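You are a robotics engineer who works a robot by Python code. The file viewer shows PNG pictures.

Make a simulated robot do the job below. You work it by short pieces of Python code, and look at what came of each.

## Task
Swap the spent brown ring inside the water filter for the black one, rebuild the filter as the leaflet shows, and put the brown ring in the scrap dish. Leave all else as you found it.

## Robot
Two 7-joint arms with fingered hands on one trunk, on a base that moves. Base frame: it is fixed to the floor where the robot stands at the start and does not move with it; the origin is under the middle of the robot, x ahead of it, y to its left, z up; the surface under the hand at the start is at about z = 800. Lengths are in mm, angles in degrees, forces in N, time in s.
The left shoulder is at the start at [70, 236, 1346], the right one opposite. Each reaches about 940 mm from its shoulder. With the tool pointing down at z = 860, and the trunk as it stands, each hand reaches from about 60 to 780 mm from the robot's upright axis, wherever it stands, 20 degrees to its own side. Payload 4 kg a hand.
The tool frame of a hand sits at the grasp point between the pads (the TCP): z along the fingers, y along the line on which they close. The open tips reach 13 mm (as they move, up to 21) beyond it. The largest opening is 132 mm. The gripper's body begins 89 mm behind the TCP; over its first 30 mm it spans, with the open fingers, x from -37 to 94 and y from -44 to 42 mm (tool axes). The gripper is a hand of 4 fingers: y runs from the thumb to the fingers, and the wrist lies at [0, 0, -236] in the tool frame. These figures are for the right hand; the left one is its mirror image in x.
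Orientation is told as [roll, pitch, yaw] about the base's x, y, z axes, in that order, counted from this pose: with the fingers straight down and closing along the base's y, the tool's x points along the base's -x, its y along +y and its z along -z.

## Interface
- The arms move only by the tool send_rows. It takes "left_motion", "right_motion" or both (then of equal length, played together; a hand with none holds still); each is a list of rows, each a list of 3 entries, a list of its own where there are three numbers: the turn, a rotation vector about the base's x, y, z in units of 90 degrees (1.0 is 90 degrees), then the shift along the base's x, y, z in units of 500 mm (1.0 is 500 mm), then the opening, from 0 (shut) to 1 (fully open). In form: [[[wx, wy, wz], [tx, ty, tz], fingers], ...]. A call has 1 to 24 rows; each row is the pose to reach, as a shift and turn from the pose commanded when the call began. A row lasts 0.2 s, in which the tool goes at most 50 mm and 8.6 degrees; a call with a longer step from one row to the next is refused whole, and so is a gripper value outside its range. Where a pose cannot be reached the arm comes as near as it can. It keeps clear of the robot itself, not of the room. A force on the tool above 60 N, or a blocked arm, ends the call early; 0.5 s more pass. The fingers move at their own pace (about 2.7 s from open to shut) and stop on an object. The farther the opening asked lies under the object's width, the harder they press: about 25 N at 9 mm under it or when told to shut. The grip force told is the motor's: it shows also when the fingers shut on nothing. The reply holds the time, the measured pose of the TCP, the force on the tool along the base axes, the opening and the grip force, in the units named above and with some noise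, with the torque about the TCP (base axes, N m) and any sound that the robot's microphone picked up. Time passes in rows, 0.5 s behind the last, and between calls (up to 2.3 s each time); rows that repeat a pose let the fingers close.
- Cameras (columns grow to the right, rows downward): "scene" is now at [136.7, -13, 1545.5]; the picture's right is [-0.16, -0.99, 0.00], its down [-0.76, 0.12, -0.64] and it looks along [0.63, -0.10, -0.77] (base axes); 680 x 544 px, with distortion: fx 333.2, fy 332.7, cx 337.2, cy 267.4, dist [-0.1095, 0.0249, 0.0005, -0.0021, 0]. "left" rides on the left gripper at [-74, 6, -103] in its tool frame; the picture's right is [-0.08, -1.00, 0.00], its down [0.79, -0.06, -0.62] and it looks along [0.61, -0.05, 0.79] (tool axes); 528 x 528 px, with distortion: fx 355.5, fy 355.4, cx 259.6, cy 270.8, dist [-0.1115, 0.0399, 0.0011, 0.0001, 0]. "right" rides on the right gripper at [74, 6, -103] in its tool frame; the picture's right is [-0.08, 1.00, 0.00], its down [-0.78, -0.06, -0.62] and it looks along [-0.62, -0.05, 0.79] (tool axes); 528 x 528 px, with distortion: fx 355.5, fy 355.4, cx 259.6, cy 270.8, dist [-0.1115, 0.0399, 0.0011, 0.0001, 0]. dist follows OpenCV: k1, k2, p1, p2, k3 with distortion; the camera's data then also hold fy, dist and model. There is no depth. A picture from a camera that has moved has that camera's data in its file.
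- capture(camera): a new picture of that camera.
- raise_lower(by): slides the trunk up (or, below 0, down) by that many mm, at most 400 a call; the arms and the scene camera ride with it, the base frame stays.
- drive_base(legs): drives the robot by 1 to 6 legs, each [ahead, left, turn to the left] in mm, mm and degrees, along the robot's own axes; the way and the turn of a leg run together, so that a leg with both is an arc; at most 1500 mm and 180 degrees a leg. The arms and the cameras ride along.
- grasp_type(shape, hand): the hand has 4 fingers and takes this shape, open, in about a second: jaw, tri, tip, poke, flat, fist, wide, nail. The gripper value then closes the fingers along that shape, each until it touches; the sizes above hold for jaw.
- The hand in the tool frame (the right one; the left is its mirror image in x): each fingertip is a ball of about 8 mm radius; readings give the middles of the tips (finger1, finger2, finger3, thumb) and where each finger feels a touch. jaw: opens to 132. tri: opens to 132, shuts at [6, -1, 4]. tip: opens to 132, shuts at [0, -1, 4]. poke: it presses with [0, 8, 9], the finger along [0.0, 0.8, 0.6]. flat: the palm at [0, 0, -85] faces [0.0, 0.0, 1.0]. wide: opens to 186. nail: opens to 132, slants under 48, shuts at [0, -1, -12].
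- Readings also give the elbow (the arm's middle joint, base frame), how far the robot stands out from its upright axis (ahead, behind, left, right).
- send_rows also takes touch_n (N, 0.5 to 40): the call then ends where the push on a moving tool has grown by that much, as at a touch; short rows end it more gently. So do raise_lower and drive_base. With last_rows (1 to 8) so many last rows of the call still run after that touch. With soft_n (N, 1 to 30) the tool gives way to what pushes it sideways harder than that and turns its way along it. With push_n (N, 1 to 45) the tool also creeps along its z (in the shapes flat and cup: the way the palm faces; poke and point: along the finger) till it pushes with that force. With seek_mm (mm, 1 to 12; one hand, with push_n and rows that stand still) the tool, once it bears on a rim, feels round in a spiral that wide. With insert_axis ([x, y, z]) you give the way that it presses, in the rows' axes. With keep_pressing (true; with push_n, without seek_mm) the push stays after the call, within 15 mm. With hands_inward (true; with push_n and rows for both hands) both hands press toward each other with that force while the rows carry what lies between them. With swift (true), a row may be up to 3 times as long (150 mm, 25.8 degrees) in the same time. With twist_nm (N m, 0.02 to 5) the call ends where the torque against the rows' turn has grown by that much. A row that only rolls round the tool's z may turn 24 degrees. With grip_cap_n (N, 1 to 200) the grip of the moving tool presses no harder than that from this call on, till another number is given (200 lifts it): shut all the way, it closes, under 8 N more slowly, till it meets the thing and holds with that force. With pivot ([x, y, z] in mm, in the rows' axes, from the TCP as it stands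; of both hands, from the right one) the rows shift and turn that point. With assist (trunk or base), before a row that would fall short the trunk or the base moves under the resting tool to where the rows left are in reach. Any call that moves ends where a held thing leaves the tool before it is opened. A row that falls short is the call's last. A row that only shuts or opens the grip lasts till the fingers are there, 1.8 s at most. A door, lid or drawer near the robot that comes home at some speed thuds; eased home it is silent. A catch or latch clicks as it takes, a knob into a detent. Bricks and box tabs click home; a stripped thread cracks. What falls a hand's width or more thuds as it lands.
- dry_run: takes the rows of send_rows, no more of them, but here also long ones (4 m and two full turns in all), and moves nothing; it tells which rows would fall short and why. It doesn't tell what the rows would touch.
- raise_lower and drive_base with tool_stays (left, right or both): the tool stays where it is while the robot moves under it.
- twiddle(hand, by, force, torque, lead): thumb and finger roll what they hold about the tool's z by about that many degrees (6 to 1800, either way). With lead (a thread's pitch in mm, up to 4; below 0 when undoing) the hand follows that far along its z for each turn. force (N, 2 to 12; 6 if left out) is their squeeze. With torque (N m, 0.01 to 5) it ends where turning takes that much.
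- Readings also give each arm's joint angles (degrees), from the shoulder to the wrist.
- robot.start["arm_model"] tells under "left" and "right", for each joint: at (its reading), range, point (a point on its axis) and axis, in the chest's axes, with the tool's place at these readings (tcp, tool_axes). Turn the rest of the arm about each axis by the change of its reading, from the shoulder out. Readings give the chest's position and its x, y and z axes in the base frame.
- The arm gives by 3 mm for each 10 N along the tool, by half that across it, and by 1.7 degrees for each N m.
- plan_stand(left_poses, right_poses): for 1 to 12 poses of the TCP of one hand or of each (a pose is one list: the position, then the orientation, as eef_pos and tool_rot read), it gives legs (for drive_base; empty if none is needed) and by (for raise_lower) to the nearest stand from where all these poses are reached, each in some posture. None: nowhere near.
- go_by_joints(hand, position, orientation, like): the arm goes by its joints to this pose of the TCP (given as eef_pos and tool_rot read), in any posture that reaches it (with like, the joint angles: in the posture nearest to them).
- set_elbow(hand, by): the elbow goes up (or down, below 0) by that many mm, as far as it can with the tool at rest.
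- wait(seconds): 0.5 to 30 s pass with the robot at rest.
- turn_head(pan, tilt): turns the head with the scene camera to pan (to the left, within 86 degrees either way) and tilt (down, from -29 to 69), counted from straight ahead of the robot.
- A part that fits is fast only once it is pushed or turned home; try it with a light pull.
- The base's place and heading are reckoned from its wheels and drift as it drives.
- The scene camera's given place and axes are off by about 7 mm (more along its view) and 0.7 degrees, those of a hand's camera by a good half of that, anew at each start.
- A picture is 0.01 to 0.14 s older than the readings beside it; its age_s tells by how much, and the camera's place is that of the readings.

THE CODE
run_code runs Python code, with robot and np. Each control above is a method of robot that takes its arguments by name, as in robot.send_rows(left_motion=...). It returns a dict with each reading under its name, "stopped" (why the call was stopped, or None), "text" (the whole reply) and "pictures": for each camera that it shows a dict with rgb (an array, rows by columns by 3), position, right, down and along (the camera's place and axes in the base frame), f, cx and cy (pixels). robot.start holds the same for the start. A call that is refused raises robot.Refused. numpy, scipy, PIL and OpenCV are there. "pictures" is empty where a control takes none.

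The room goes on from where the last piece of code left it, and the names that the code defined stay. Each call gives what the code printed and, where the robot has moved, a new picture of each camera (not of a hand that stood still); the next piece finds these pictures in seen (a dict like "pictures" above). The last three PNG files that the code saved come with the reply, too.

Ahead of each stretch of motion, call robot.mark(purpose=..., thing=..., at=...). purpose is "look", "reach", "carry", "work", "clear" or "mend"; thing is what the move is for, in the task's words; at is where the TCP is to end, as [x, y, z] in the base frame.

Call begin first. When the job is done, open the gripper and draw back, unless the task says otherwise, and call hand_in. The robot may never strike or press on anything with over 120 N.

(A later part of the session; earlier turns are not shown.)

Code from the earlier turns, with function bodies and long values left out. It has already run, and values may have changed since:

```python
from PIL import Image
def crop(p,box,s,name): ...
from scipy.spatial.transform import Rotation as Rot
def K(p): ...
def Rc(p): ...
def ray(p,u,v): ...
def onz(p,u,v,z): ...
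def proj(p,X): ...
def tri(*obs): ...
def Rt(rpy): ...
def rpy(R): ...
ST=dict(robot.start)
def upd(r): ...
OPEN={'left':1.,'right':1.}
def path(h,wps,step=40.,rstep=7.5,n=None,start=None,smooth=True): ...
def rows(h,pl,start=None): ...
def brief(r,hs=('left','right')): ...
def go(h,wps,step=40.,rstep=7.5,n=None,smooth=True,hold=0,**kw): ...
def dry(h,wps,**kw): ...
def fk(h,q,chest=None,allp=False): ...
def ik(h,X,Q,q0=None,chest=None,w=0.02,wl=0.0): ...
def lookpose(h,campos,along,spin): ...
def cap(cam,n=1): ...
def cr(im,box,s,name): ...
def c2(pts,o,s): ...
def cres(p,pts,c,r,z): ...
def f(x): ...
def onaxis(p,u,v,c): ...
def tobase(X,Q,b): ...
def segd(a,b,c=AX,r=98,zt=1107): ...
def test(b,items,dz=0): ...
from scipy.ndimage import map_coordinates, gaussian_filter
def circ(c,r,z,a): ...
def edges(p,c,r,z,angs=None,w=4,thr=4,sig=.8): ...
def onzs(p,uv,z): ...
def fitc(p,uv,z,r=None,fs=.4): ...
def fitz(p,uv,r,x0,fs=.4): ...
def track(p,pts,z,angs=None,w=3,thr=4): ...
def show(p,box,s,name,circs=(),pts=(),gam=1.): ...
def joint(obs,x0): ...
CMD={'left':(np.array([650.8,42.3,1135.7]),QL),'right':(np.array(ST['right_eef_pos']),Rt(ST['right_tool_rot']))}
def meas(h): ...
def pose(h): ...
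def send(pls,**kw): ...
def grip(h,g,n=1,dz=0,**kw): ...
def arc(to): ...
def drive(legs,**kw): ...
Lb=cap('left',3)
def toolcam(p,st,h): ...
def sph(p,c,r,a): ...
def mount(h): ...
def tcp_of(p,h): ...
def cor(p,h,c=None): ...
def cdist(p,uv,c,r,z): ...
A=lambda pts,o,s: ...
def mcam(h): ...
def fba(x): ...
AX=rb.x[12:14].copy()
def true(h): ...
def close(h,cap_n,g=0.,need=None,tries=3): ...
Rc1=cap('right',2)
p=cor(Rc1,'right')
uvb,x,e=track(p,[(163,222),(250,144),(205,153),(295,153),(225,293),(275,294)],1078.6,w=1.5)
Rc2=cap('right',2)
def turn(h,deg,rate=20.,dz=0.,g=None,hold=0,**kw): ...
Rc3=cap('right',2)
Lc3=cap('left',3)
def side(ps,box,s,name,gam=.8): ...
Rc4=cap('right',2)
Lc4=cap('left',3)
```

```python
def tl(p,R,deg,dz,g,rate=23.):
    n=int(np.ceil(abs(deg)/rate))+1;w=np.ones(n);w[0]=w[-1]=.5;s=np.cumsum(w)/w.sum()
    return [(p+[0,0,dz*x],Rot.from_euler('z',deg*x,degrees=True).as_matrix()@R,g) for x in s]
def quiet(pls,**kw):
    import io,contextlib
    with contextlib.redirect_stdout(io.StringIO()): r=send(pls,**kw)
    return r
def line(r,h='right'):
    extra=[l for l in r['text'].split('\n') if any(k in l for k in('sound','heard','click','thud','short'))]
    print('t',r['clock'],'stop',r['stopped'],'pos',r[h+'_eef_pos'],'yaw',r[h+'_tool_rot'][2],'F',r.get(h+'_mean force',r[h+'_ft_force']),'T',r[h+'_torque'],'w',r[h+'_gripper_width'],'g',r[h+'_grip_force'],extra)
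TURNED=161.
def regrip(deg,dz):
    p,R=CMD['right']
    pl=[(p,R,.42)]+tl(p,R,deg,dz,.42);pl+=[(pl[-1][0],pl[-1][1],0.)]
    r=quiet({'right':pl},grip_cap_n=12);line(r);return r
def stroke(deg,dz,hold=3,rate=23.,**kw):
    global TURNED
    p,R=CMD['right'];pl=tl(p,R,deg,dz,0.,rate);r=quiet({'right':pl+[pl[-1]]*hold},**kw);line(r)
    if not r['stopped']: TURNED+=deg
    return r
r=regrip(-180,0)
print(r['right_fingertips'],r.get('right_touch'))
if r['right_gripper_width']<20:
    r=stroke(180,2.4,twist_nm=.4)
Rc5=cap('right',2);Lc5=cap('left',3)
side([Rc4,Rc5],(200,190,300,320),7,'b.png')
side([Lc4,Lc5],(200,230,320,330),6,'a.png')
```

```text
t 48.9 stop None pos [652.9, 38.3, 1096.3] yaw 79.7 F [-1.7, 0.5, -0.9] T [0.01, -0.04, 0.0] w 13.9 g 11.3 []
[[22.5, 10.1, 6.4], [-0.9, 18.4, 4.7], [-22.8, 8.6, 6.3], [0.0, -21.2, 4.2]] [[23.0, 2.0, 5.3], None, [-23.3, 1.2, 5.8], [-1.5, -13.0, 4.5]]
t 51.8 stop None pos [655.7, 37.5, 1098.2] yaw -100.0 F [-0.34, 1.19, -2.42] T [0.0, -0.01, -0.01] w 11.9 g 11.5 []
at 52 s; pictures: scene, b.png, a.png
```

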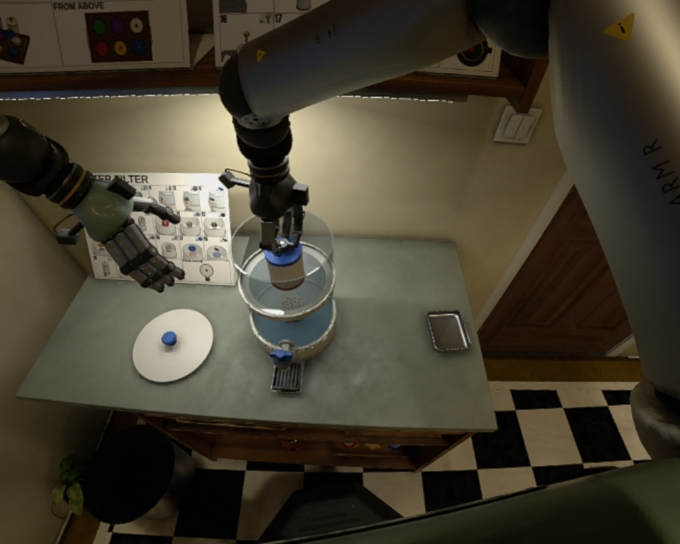

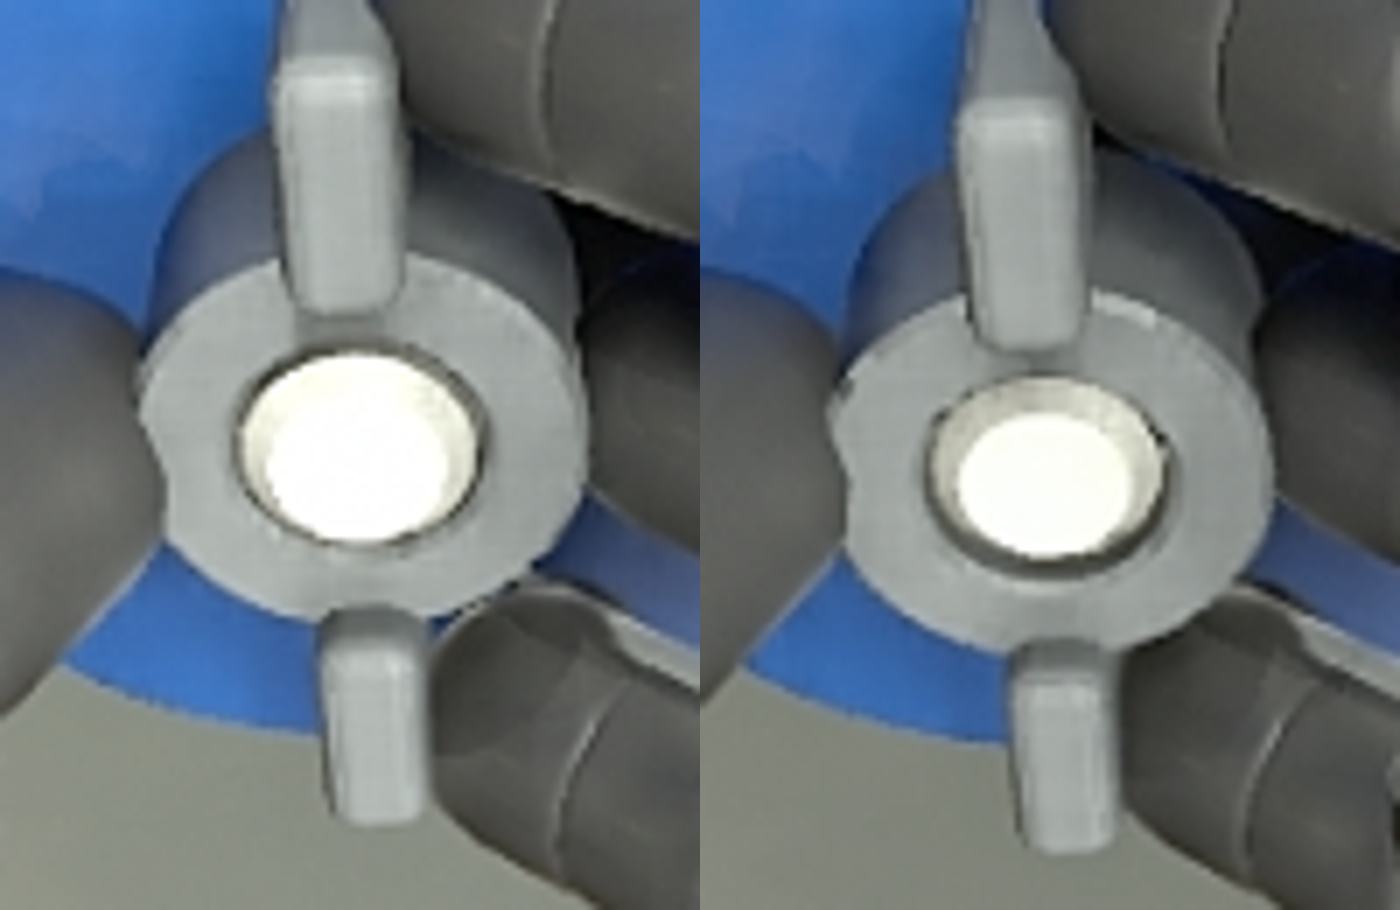

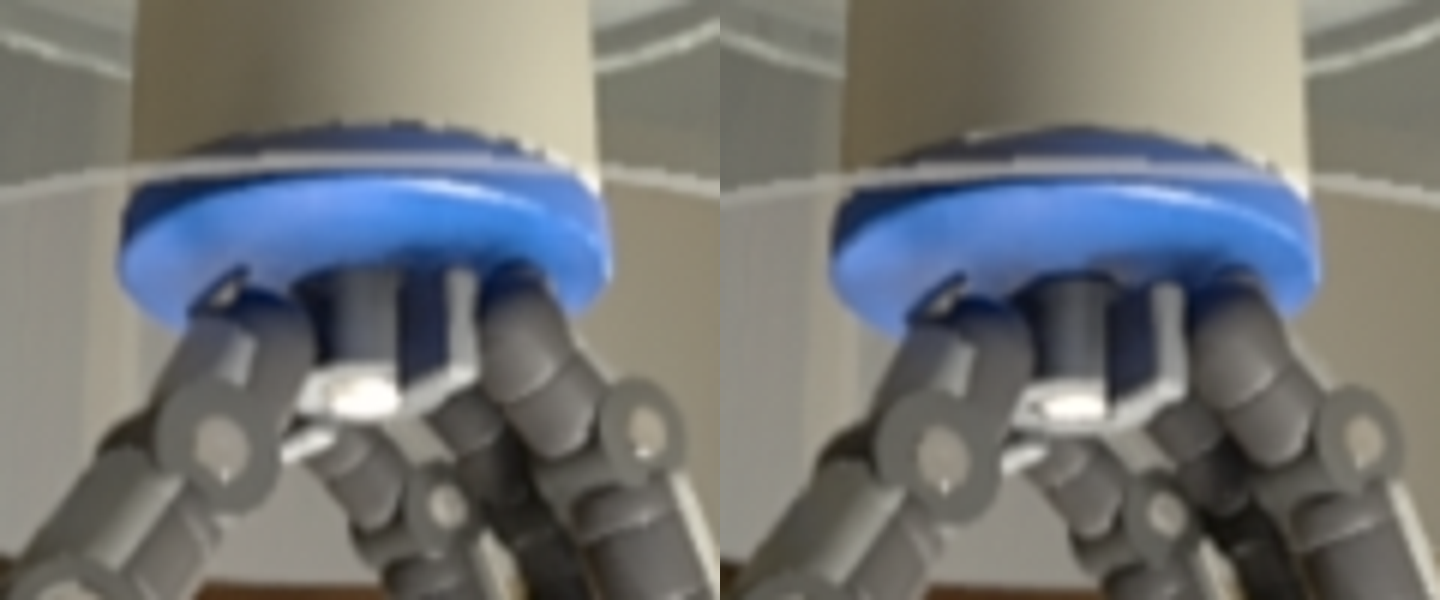

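```python
back=-.9
for i in range(3):
    r=regrip(-180,back);back=-.7
    if r['stopped'] or not 8<r['right_gripper_width']<20: break
    r=stroke(180,2.2,twist_nm=.4)
    if r['stopped'] or r['right_mean force'][2]>-.8: break
print(TURNED,CMD['right'][0])
Rc6=cap('right',2);Lc6=cap('left',3)
side([Rc5,Rc6],(200,190,300,320),7,'b.png')
side([Lc5,Lc6],(200,230,320,330),6,'a.png')
```

```text
t 57.5 stop None pos [653.0, 38.9, 1098.8] yaw 80.1 F [-0.9, 0.0, -0.1] T [0.01, 0.01, -0.02] w 15.0 g 0.7 []
t 60.1 stop None pos [654.4, 36.9, 1099.7] yaw -99.9 F [2.59, -0.99, -0.03] T [-0.02, 0.0, -0.04] w 13.0 g 12.0 []
521.0 [ 655.61   38.22 1099.6 ]
at 60 s; pictures: scene, b.png, a.png
```

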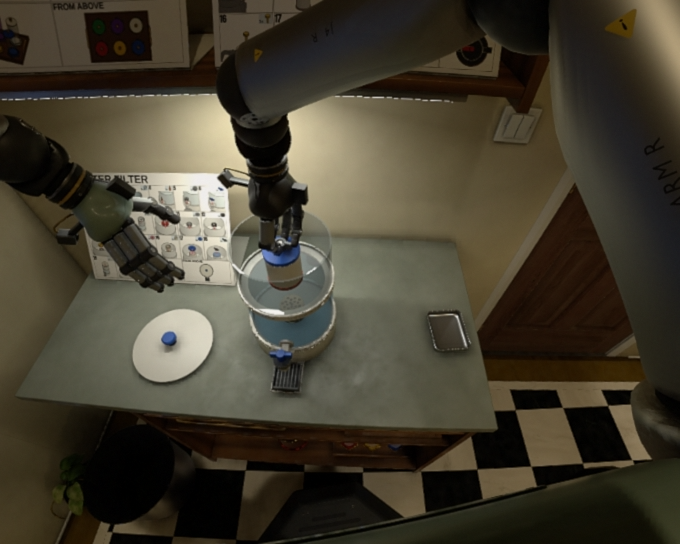

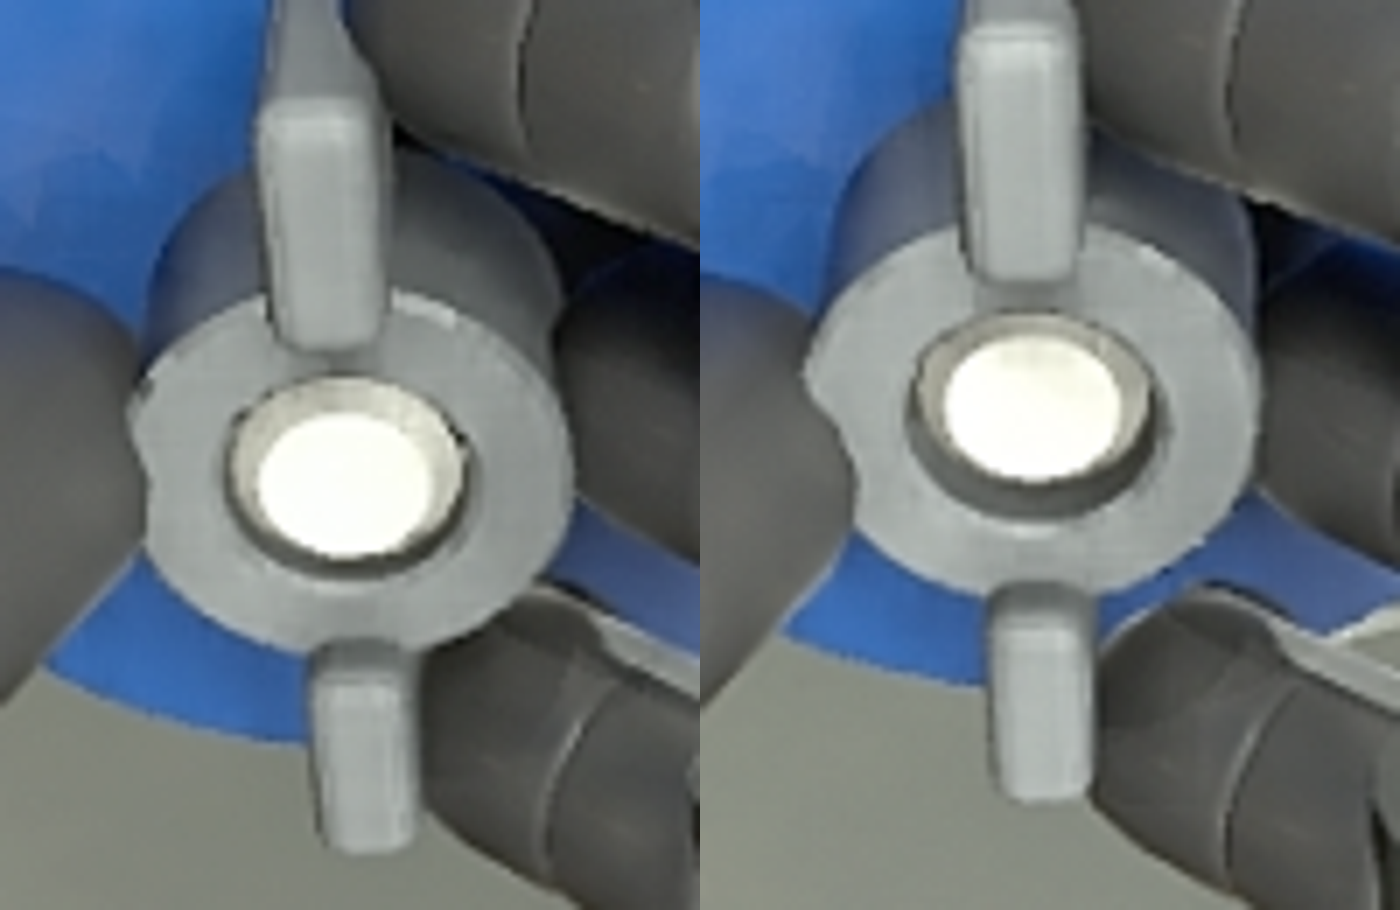

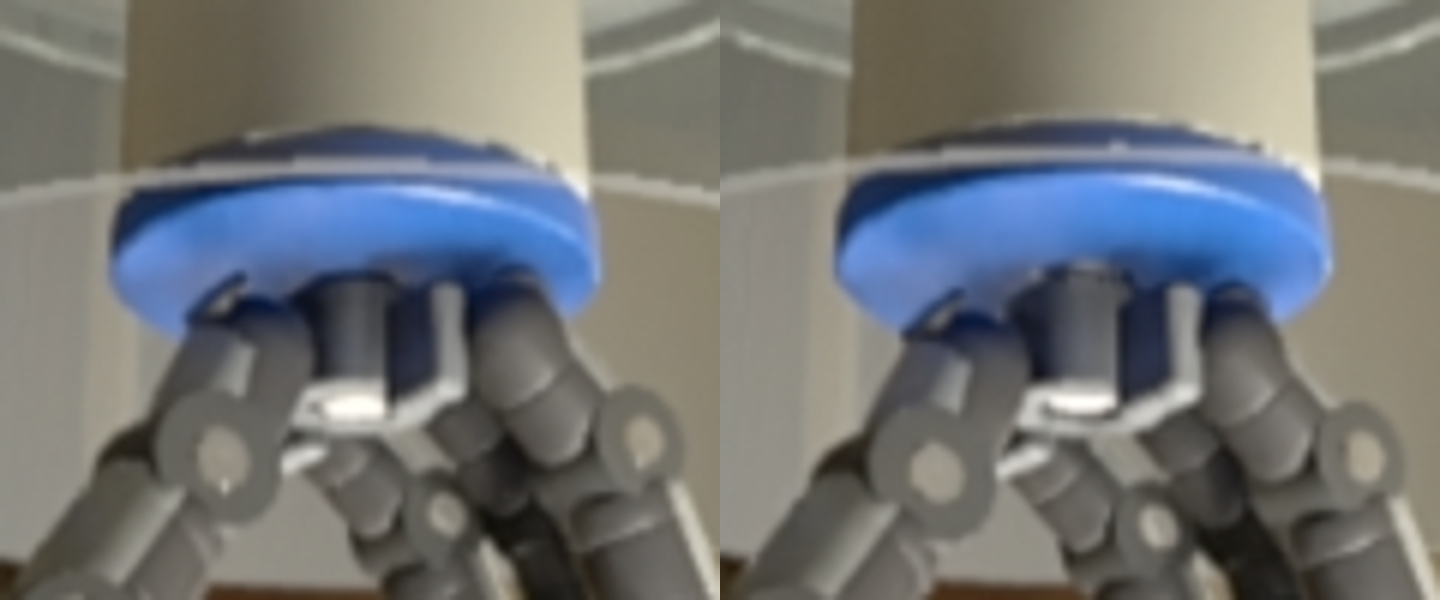

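```python
p,R=CMD['right']
r=quiet({'right':[(p+[0,0,.6],R,0.)]+[(p+[0,0,1.2],R,0.)]*4});line(r)
Rc7=cap('right',2);Lc7=cap('left',3)
side([Rc6,Rc7],(200,190,300,320),7,'b.png')
side([Lc6,Lc7],(200,230,320,330),6,'a.png')
```

```text
t 61.2 stop None pos [654.5, 36.8, 1099.9] yaw -100.0 F [0.43, -1.21, -2.6] T [-0.01, -0.05, -0.04] w 13.0 g 12.1 []
at 61 s; pictures: scene, b.png, a.png
```

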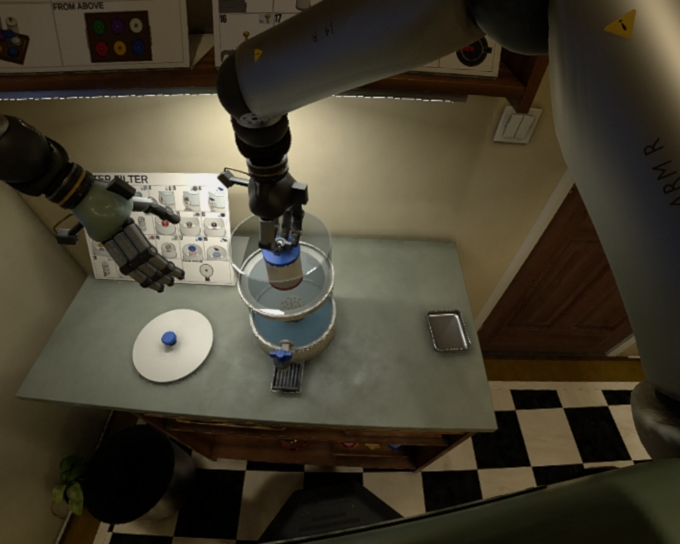

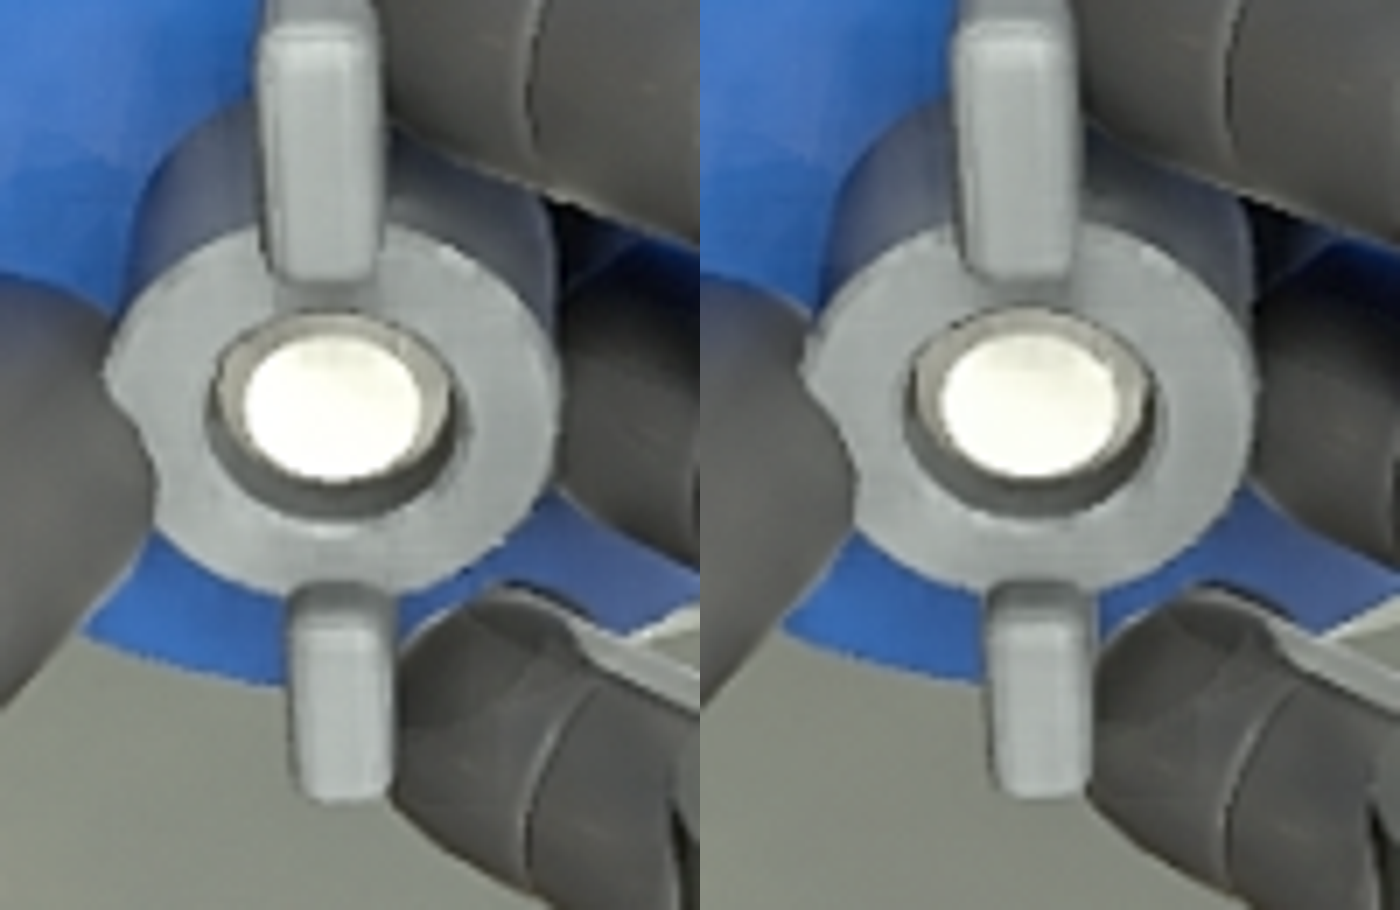

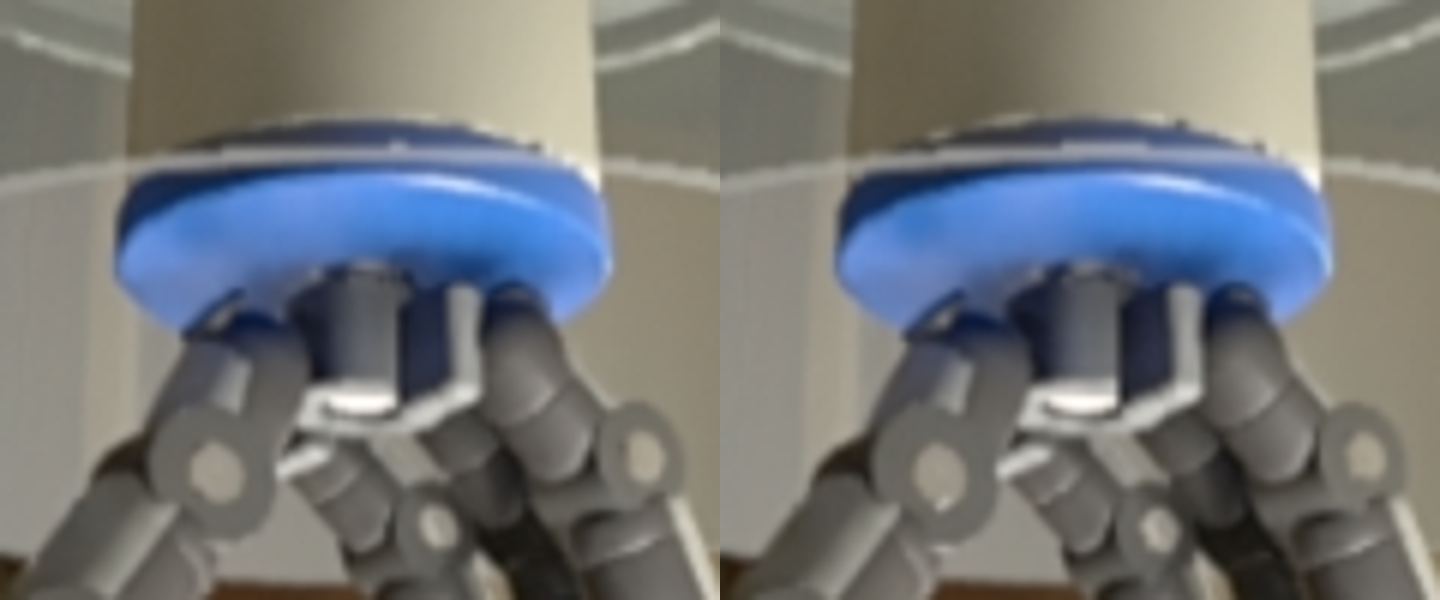

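```python
def undo_cycle(zgrip):
    global TURNED
    p,R=CMD['right']
    r=regrip(-180,zgrip-p[2])
    if r['stopped'] or not 8<r['right_gripper_width']<22: return r,None
    p,R=CMD['right'];pl=([(p,R,0.)] if r['right_grip_force']<5 else [])+tl(p,R,180,1.5,0.)
    q,Q,_=pl[-1];pl+=[(q+[0,0,1.1],Q,0.)]*4
    r=quiet({'right':pl},twist_nm=.4);line(r)
    if r['stopped']: return r,None
    TURNED+=180
    return r,r['right_mean force'][2]
for i in range(3):
    r,fz=undo_cycle(1094.5+TURNED/360*2.95)
    if fz is None or fz>-.7: break
print(TURNED,CMD['right'][0])
Rc8=cap('right',2);Lc8=cap('left',3)
side([Rc7,Rc8],(200,190,300,320),7,'b.png')
side([Lc7,Lc8],(200,230,320,330),6,'a.png')
```

```text
t 67.1 stop None pos [653.7, 37.5, 1099.7] yaw 80.0 F [-2.7, 0.7, 1.4] T [0.02, 0.03, 0.02] w 16.1 g 3.1 []
t 70.1 stop None pos [654.0, 39.2, 1100.3] yaw -100.0 F [-0.56, 2.04, -0.28] T [0.01, -0.01, -0.02] w 14.8 g 12.0 []
701.0 [ 655.61   38.22 1101.37]
at 70 s; pictures: scene, b.png, a.png
```

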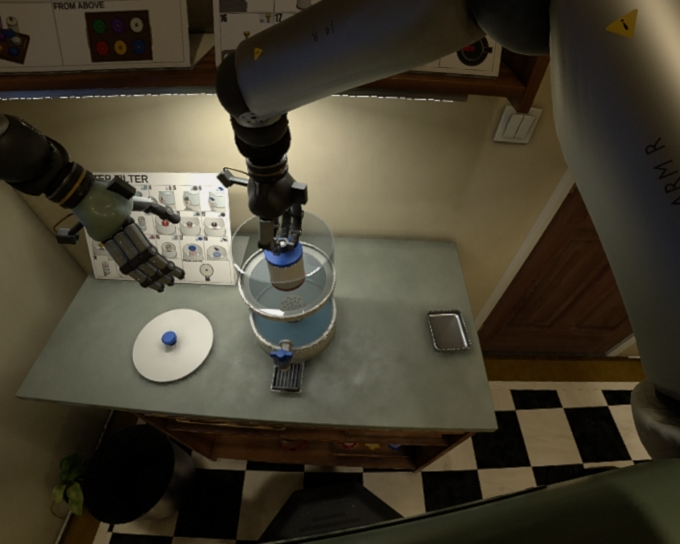

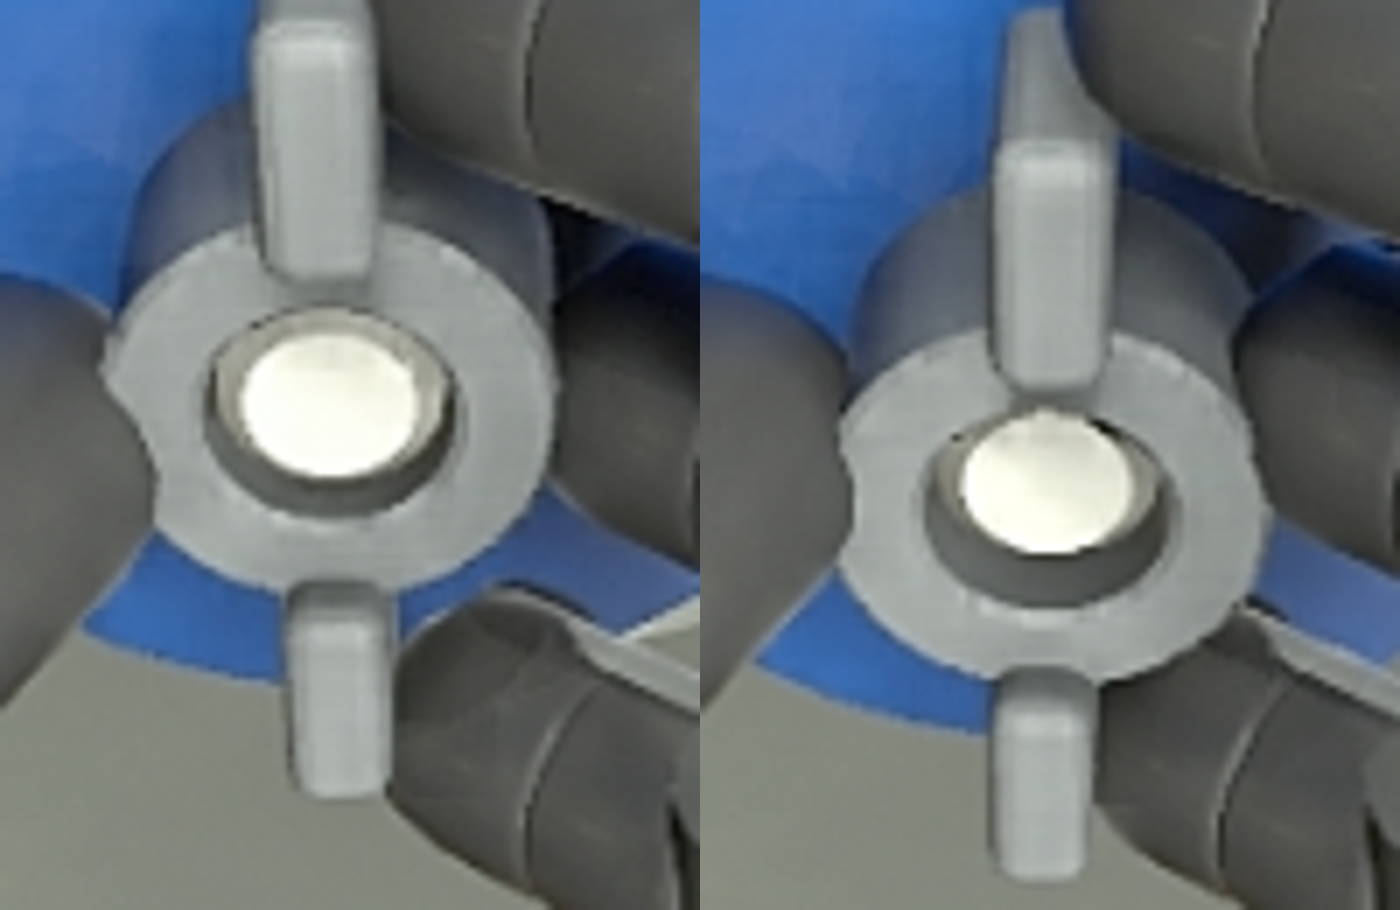

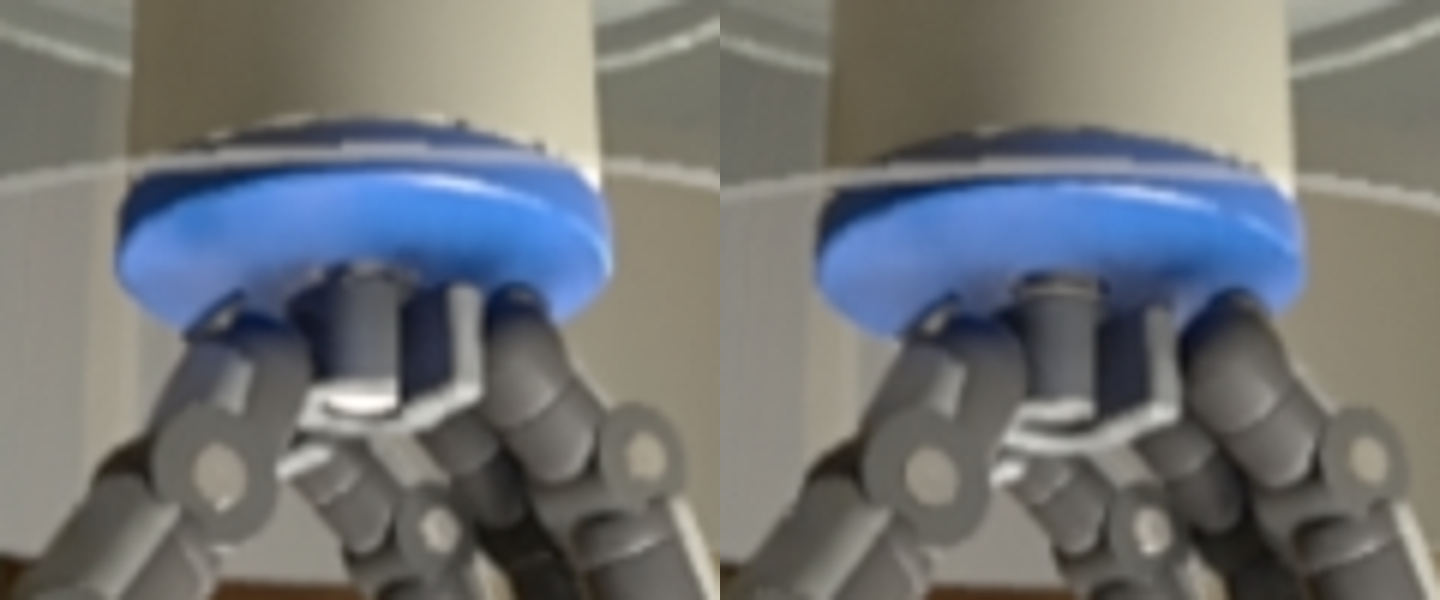

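```python
p,R=CMD['right']
r=quiet({'right':[(p+[0,0,1.3],R,0.)]*4});line(r)
Rc9=cap('right',2);Lc9=cap('left',3)
side([Rc8,Rc9],(200,190,300,320),7,'b.png')
side([Lb,Lc9],(90,0,390,340),2.6,'a.png')
def nutpos(p,z,r0=11.5):
    p=cor(p,'right');best=None
    g=gaussian_filter(p['rgb'].astype(float),(.8,.8,0));G=np.sqrt(sum(np.gradient(g[...,k],axis=a)**2 for k in range(3) for a in(0,1)));G=np.minimum(G,25)
    a=np.radians(np.arange(0,360,8))
    for dx in np.arange(-6,6.1,.5):
        for dy in np.arange(-6,6.1,.5):
            uv=np.r_[proj(p,circ(AX+[dx,dy],r0,z,a)),proj(p,circ(AX+[dx,dy],6.6,z,a))];s=map_coordinates(G,[uv[:,1],uv[:,0]],order=1).mean()
            if best is None or s>best[0]: best=(s,dx,dy)
    c=AX+best[1:];t,Q=tcp_of(p0,'right') if False else (None,None)
    return c,best[0]
for p,t in ((Rc1,0),(Rc2,0),(Rc4,161),(Rc5,341),(Rc6,521),(Rc8,701),(Rc9,701)):
    c,s=nutpos(p,1094.9+t/120);tt,Q=tcp_of(p,'right');print(t,c,round(s,1),'nut-tcp',c-tt[:2],'tool',(Q.T@np.r_[c-tt[:2],0])[:2],tt)
```

```text
t 71.0 stop None pos [654.3, 39.0, 1100.8] yaw -100.3 F [-0.32, 1.68, -3.32] T [0.01, -0.01, -0.01] w 14.7 g 12.0 []
0 [655.61  36.72] 23.5 nut-tcp [ 1.12 -0.11] tool [ 0.27 -1.09] [ 654.5    36.83 1094.74]
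0 [655.61  38.72] 22.6 nut-tcp [ 0.48 -0.15] tool [ 0.22 -0.45] [ 655.14   38.87 1094.31]
161 [655.61  40.72] 20.9 nut-tcp [-0.12  1.72] tool [ 1.68 -0.42] [ 655.73   39.   1095.8 ]
341 [655.11  37.72] 21.8 nut-tcp [-1.53 -0.26] tool [-0.52 -1.46] [ 656.64   37.98 1096.61]
521 [653.61  40.22] 20.9 nut-tcp [-1.51  2.81] tool [ 2.51 -1.97] [ 655.12   37.41 1099.77]
701 [651.61  35.72] 21.9 nut-tcp [-2.21 -3.14] tool [-3.48 -1.63] [ 653.82   38.86 1100.85]
701 [652.11  35.22] 21.0 nut-tcp [-1.99 -3.37] tool [-3.67 -1.36] [ 654.1    38.59 1101.35]
at 71 s; pictures: scene, b.png, a.png
```

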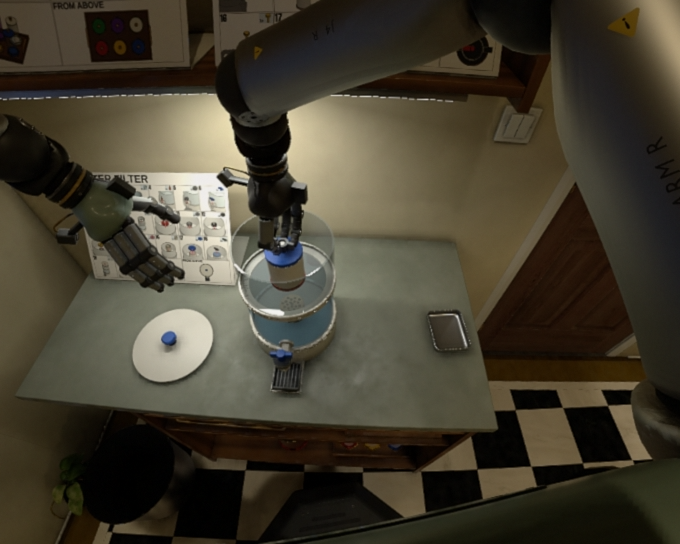

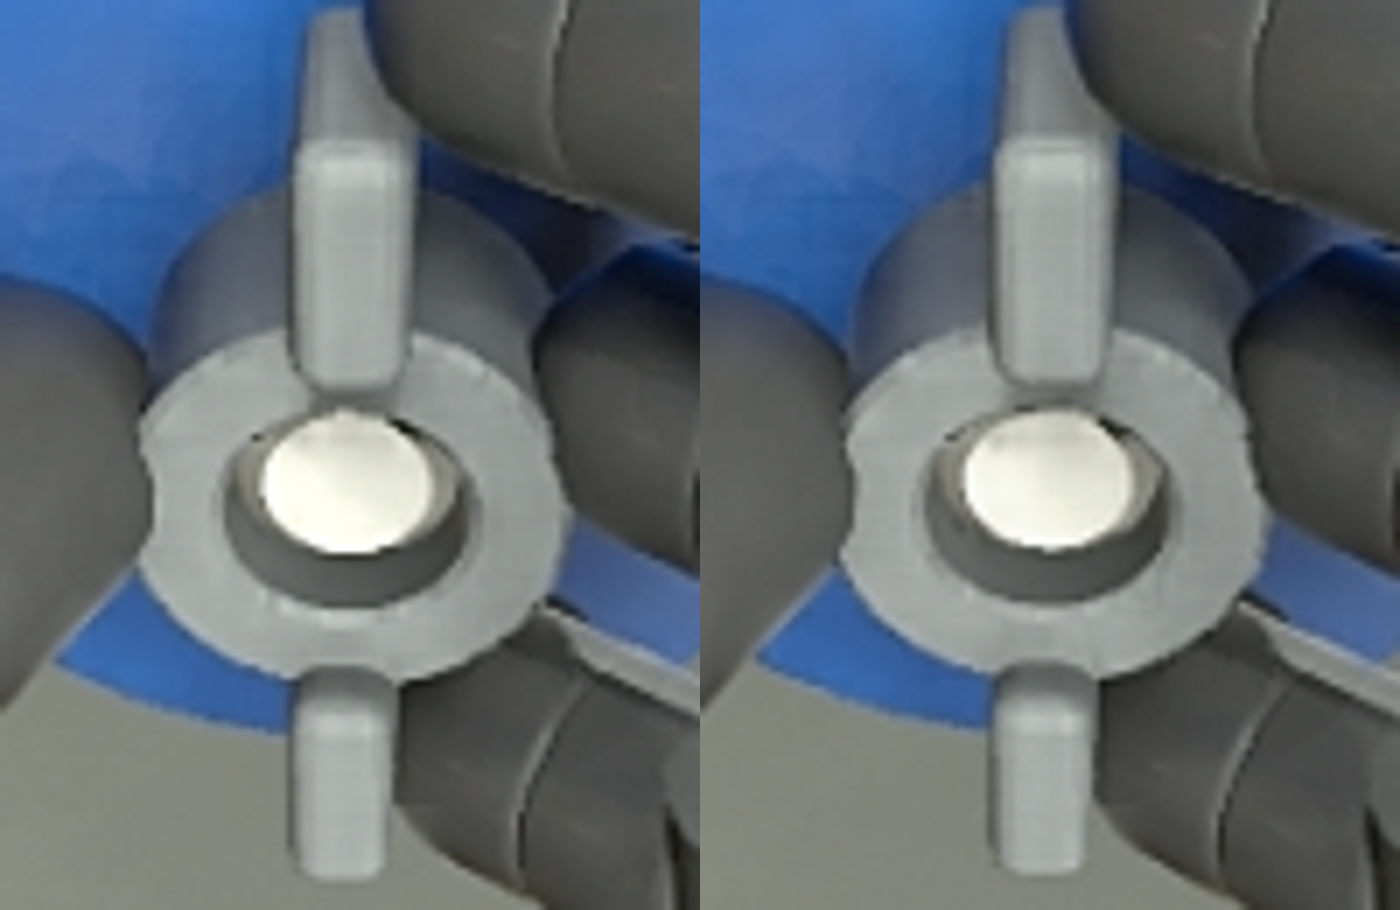

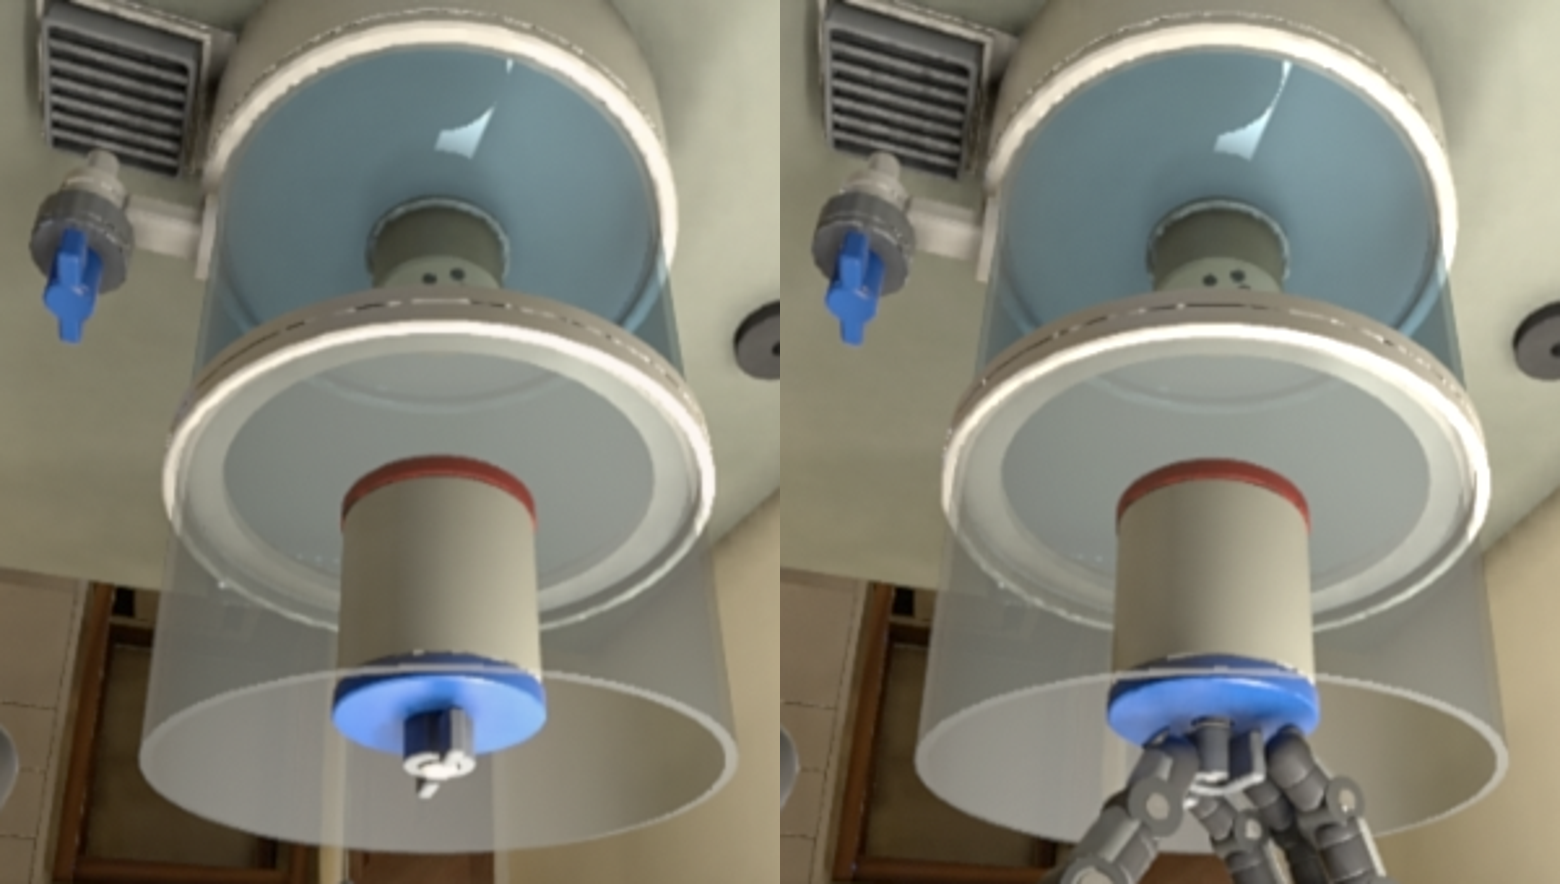

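```python
BIAS=np.array([-1.1,-.2]) # measured minus commanded, right hand at the post
HOME=np.array([655.3,37.5]);EG=np.array([0,-1.3,0.])
def nut_in_hand(zn):
    p=cap('right',2);tt,Q=tcp_of(p,'right');c,s=nutpos(p,zn);return Q.T@np.r_[c-tt[:2],0],c,p
def pivot_rows(c0,c1,R,e,z0,z1,deg,g,rate=23.):
    n=int(np.ceil(abs(deg)/rate))+1;w=np.ones(n);w[0]=w[-1]=.5;s=np.cumsum(w)/w.sum();out=[]
    for x in s:
        Q=Rot.from_euler('z',deg*x,degrees=True).as_matrix()@R;c=c0+(c1-c0)*x
        out.append((np.r_[c-(Q@e)[:2],z0+(z1-z0)*x],Q,g))
    return out
def cycle(sign,pull=0.,twist=.4,deg=180,capn=12):
    """sign +1: undo, -1: tighten"""
    global TURNED
    p,R=CMD['right'];zn=1094.9+TURNED/120
    e,c,_=nut_in_hand(zn);cc=p[:2]+(R@e)[:2];zg=1094.5+TURNED/120
    Q=Rot.from_euler('z',-sign*180,degrees=True).as_matrix()@R;q=np.r_[cc-(Q@EG)[:2],zg]
    pl=[(p,R,.43)]+pivot_rows(p[:2],q[:2],R,np.zeros(3),p[2],zg,-sign*180,.43);pl+=[(q,Q,0.)]*2
    r=quiet({'right':pl},grip_cap_n=capn);print('e',e[:2],'nut',c);line(r)
    if r['stopped'] or not 8<r['right_gripper_width']<22: return r,None
    pl=pivot_rows(cc,HOME-BIAS,Q,EG,zg,zg+sign*deg/120,sign*deg,0.)
    q,Q,_=pl[-1]
    if pull: pl+=[(q+[0,0,pull],Q,0.)]*4
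    r=quiet({'right':pl},twist_nm=twist);line(r)
    if r['stopped']: return r,None
    TURNED+=sign*deg
    return r,(r['right_mean force'][2] if pull else 0)
for i in range(2):
    r,fz=cycle(1,pull=2.)
    if fz is None or fz>-.7: break
print(TURNED,CMD['right'][0])
Rc10=cap('right',2);Lc10=cap('left',3)
side([Rc9,Rc10],(200,190,300,320),7,'b.png')
side([Lc9,Lc10],(200,230,320,330),6,'a.png')
```

```text
e [-3.67 -1.36] nut [652.11  35.22]
t 77.8 stop None pos [651.2, 34.4, 1101.8] yaw 80.0 F [-0.43, -0.2, 0.4] T [0.02, 0.03, 0.0] w 14.7 g 7.0 []
t 80.5 stop None pos [654.9, 37.4, 1103.8] yaw -100.1 F [-2.55, -0.81, 0.69] T [-0.01, 0.0, -0.02] w 13.3 g 11.6 []
881.0 [ 657.68   37.47 1103.84]
at 81 s; pictures: scene, b.png, a.png
```

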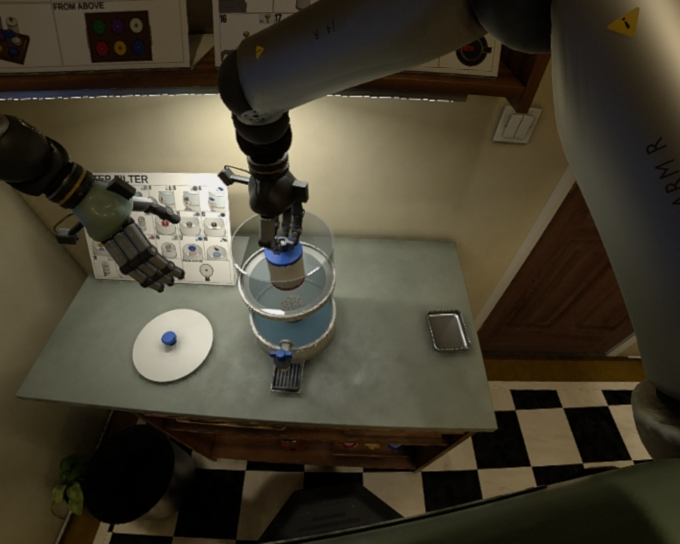

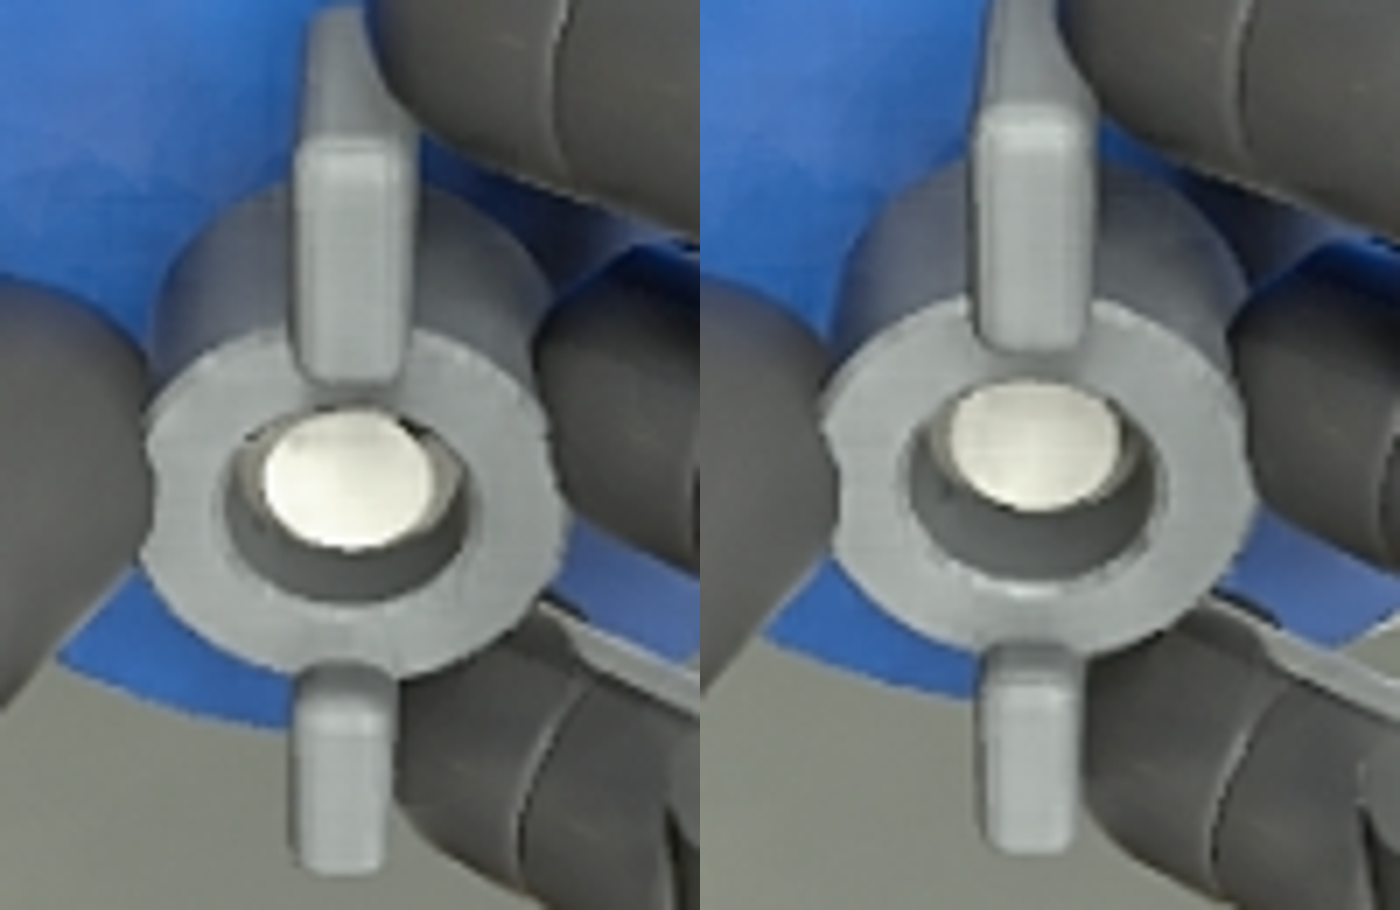

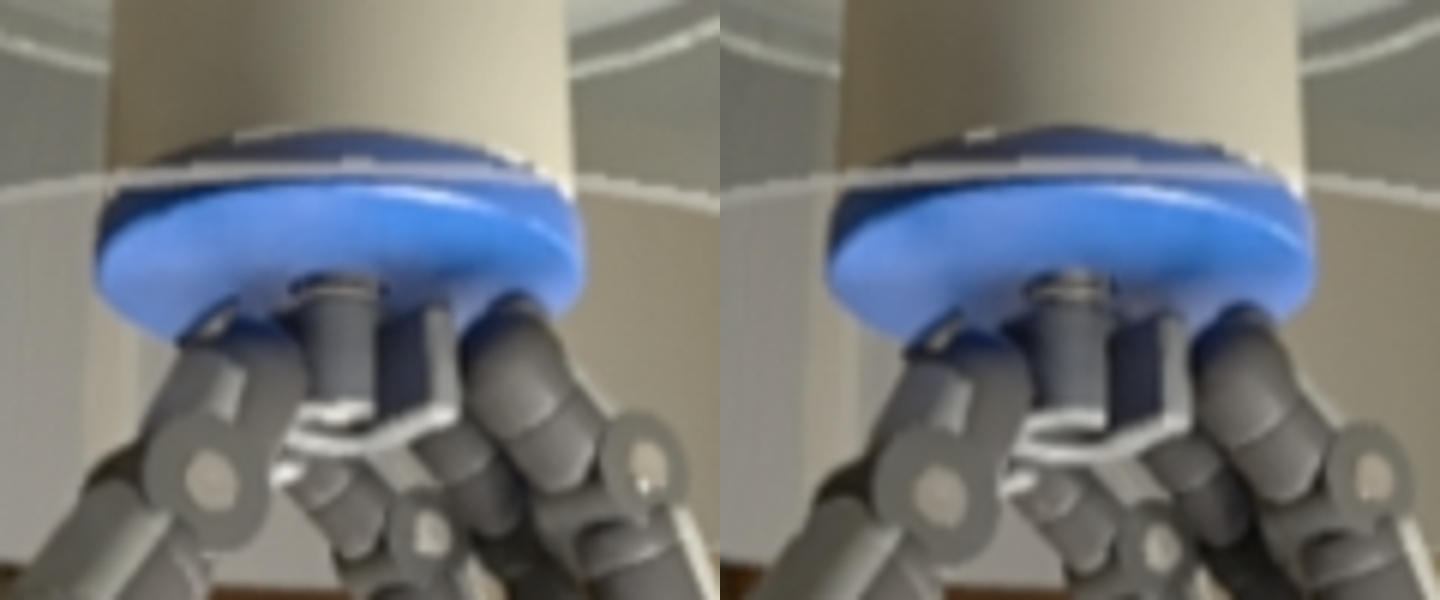

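```python
p,R=CMD['right']
r=quiet({'right':[(p+[0,0,1.7],R,0.)]*4});line(r)
fz=r['right_mean force'][2]
if fz<-.9:
  for i in range(2):
    r,fz=cycle(1,pull=3.6)
    if fz is None or fz>-.9: break
print(TURNED,CMD['right'][0])
Rc11=cap('right',2);Lc11=cap('left',3)
side([Rc10,Rc11],(200,190,300,320),7,'b.png')
side([Lc10,Lc11],(200,230,320,330),6,'a.png')
```

```text
t 81.4 stop None pos [658.3, 38.2, 1104.2] yaw -100.1 F [-1.24, 0.4, -4.58] T [0.0, -0.01, -0.02] w 13.2 g 11.5 []
e [-1.22 -2.15] nut [655.11  35.72]
t 88.2 stop None pos [651.8, 37.3, 1103.1] yaw 80.1 F [-0.75, 0.29, 0.3] T [-0.02, 0.02, -0.03] w 14.6 g 12.2 []
t 91.0 stop None pos [655.1, 36.2, 1106.2] yaw -100.2 F [-0.16, 0.14, -6.62] T [-0.02, -0.04, -0.01] w 13.0 g 12.0 []
e [ 0.97 -2.87] nut [654.11  38.22]
t 97.7 stop None pos [651.3, 38.8, 1103.4] yaw 80.2 F [-0.67, 0.31, 0.33] T [0.0, 0.05, -0.01] w 15.4 g 11.9 []
t 100.4 stop None pos [656.0, 37.6, 1108.7] yaw -100.1 F [0.79, -0.26, -0.17] T [0.0, -0.01, 0.02] w 15.2 g 12.5 []
1241.0 [ 657.68   37.47 1108.44]
at 100 s; pictures: scene, right, b.png, a.png
```

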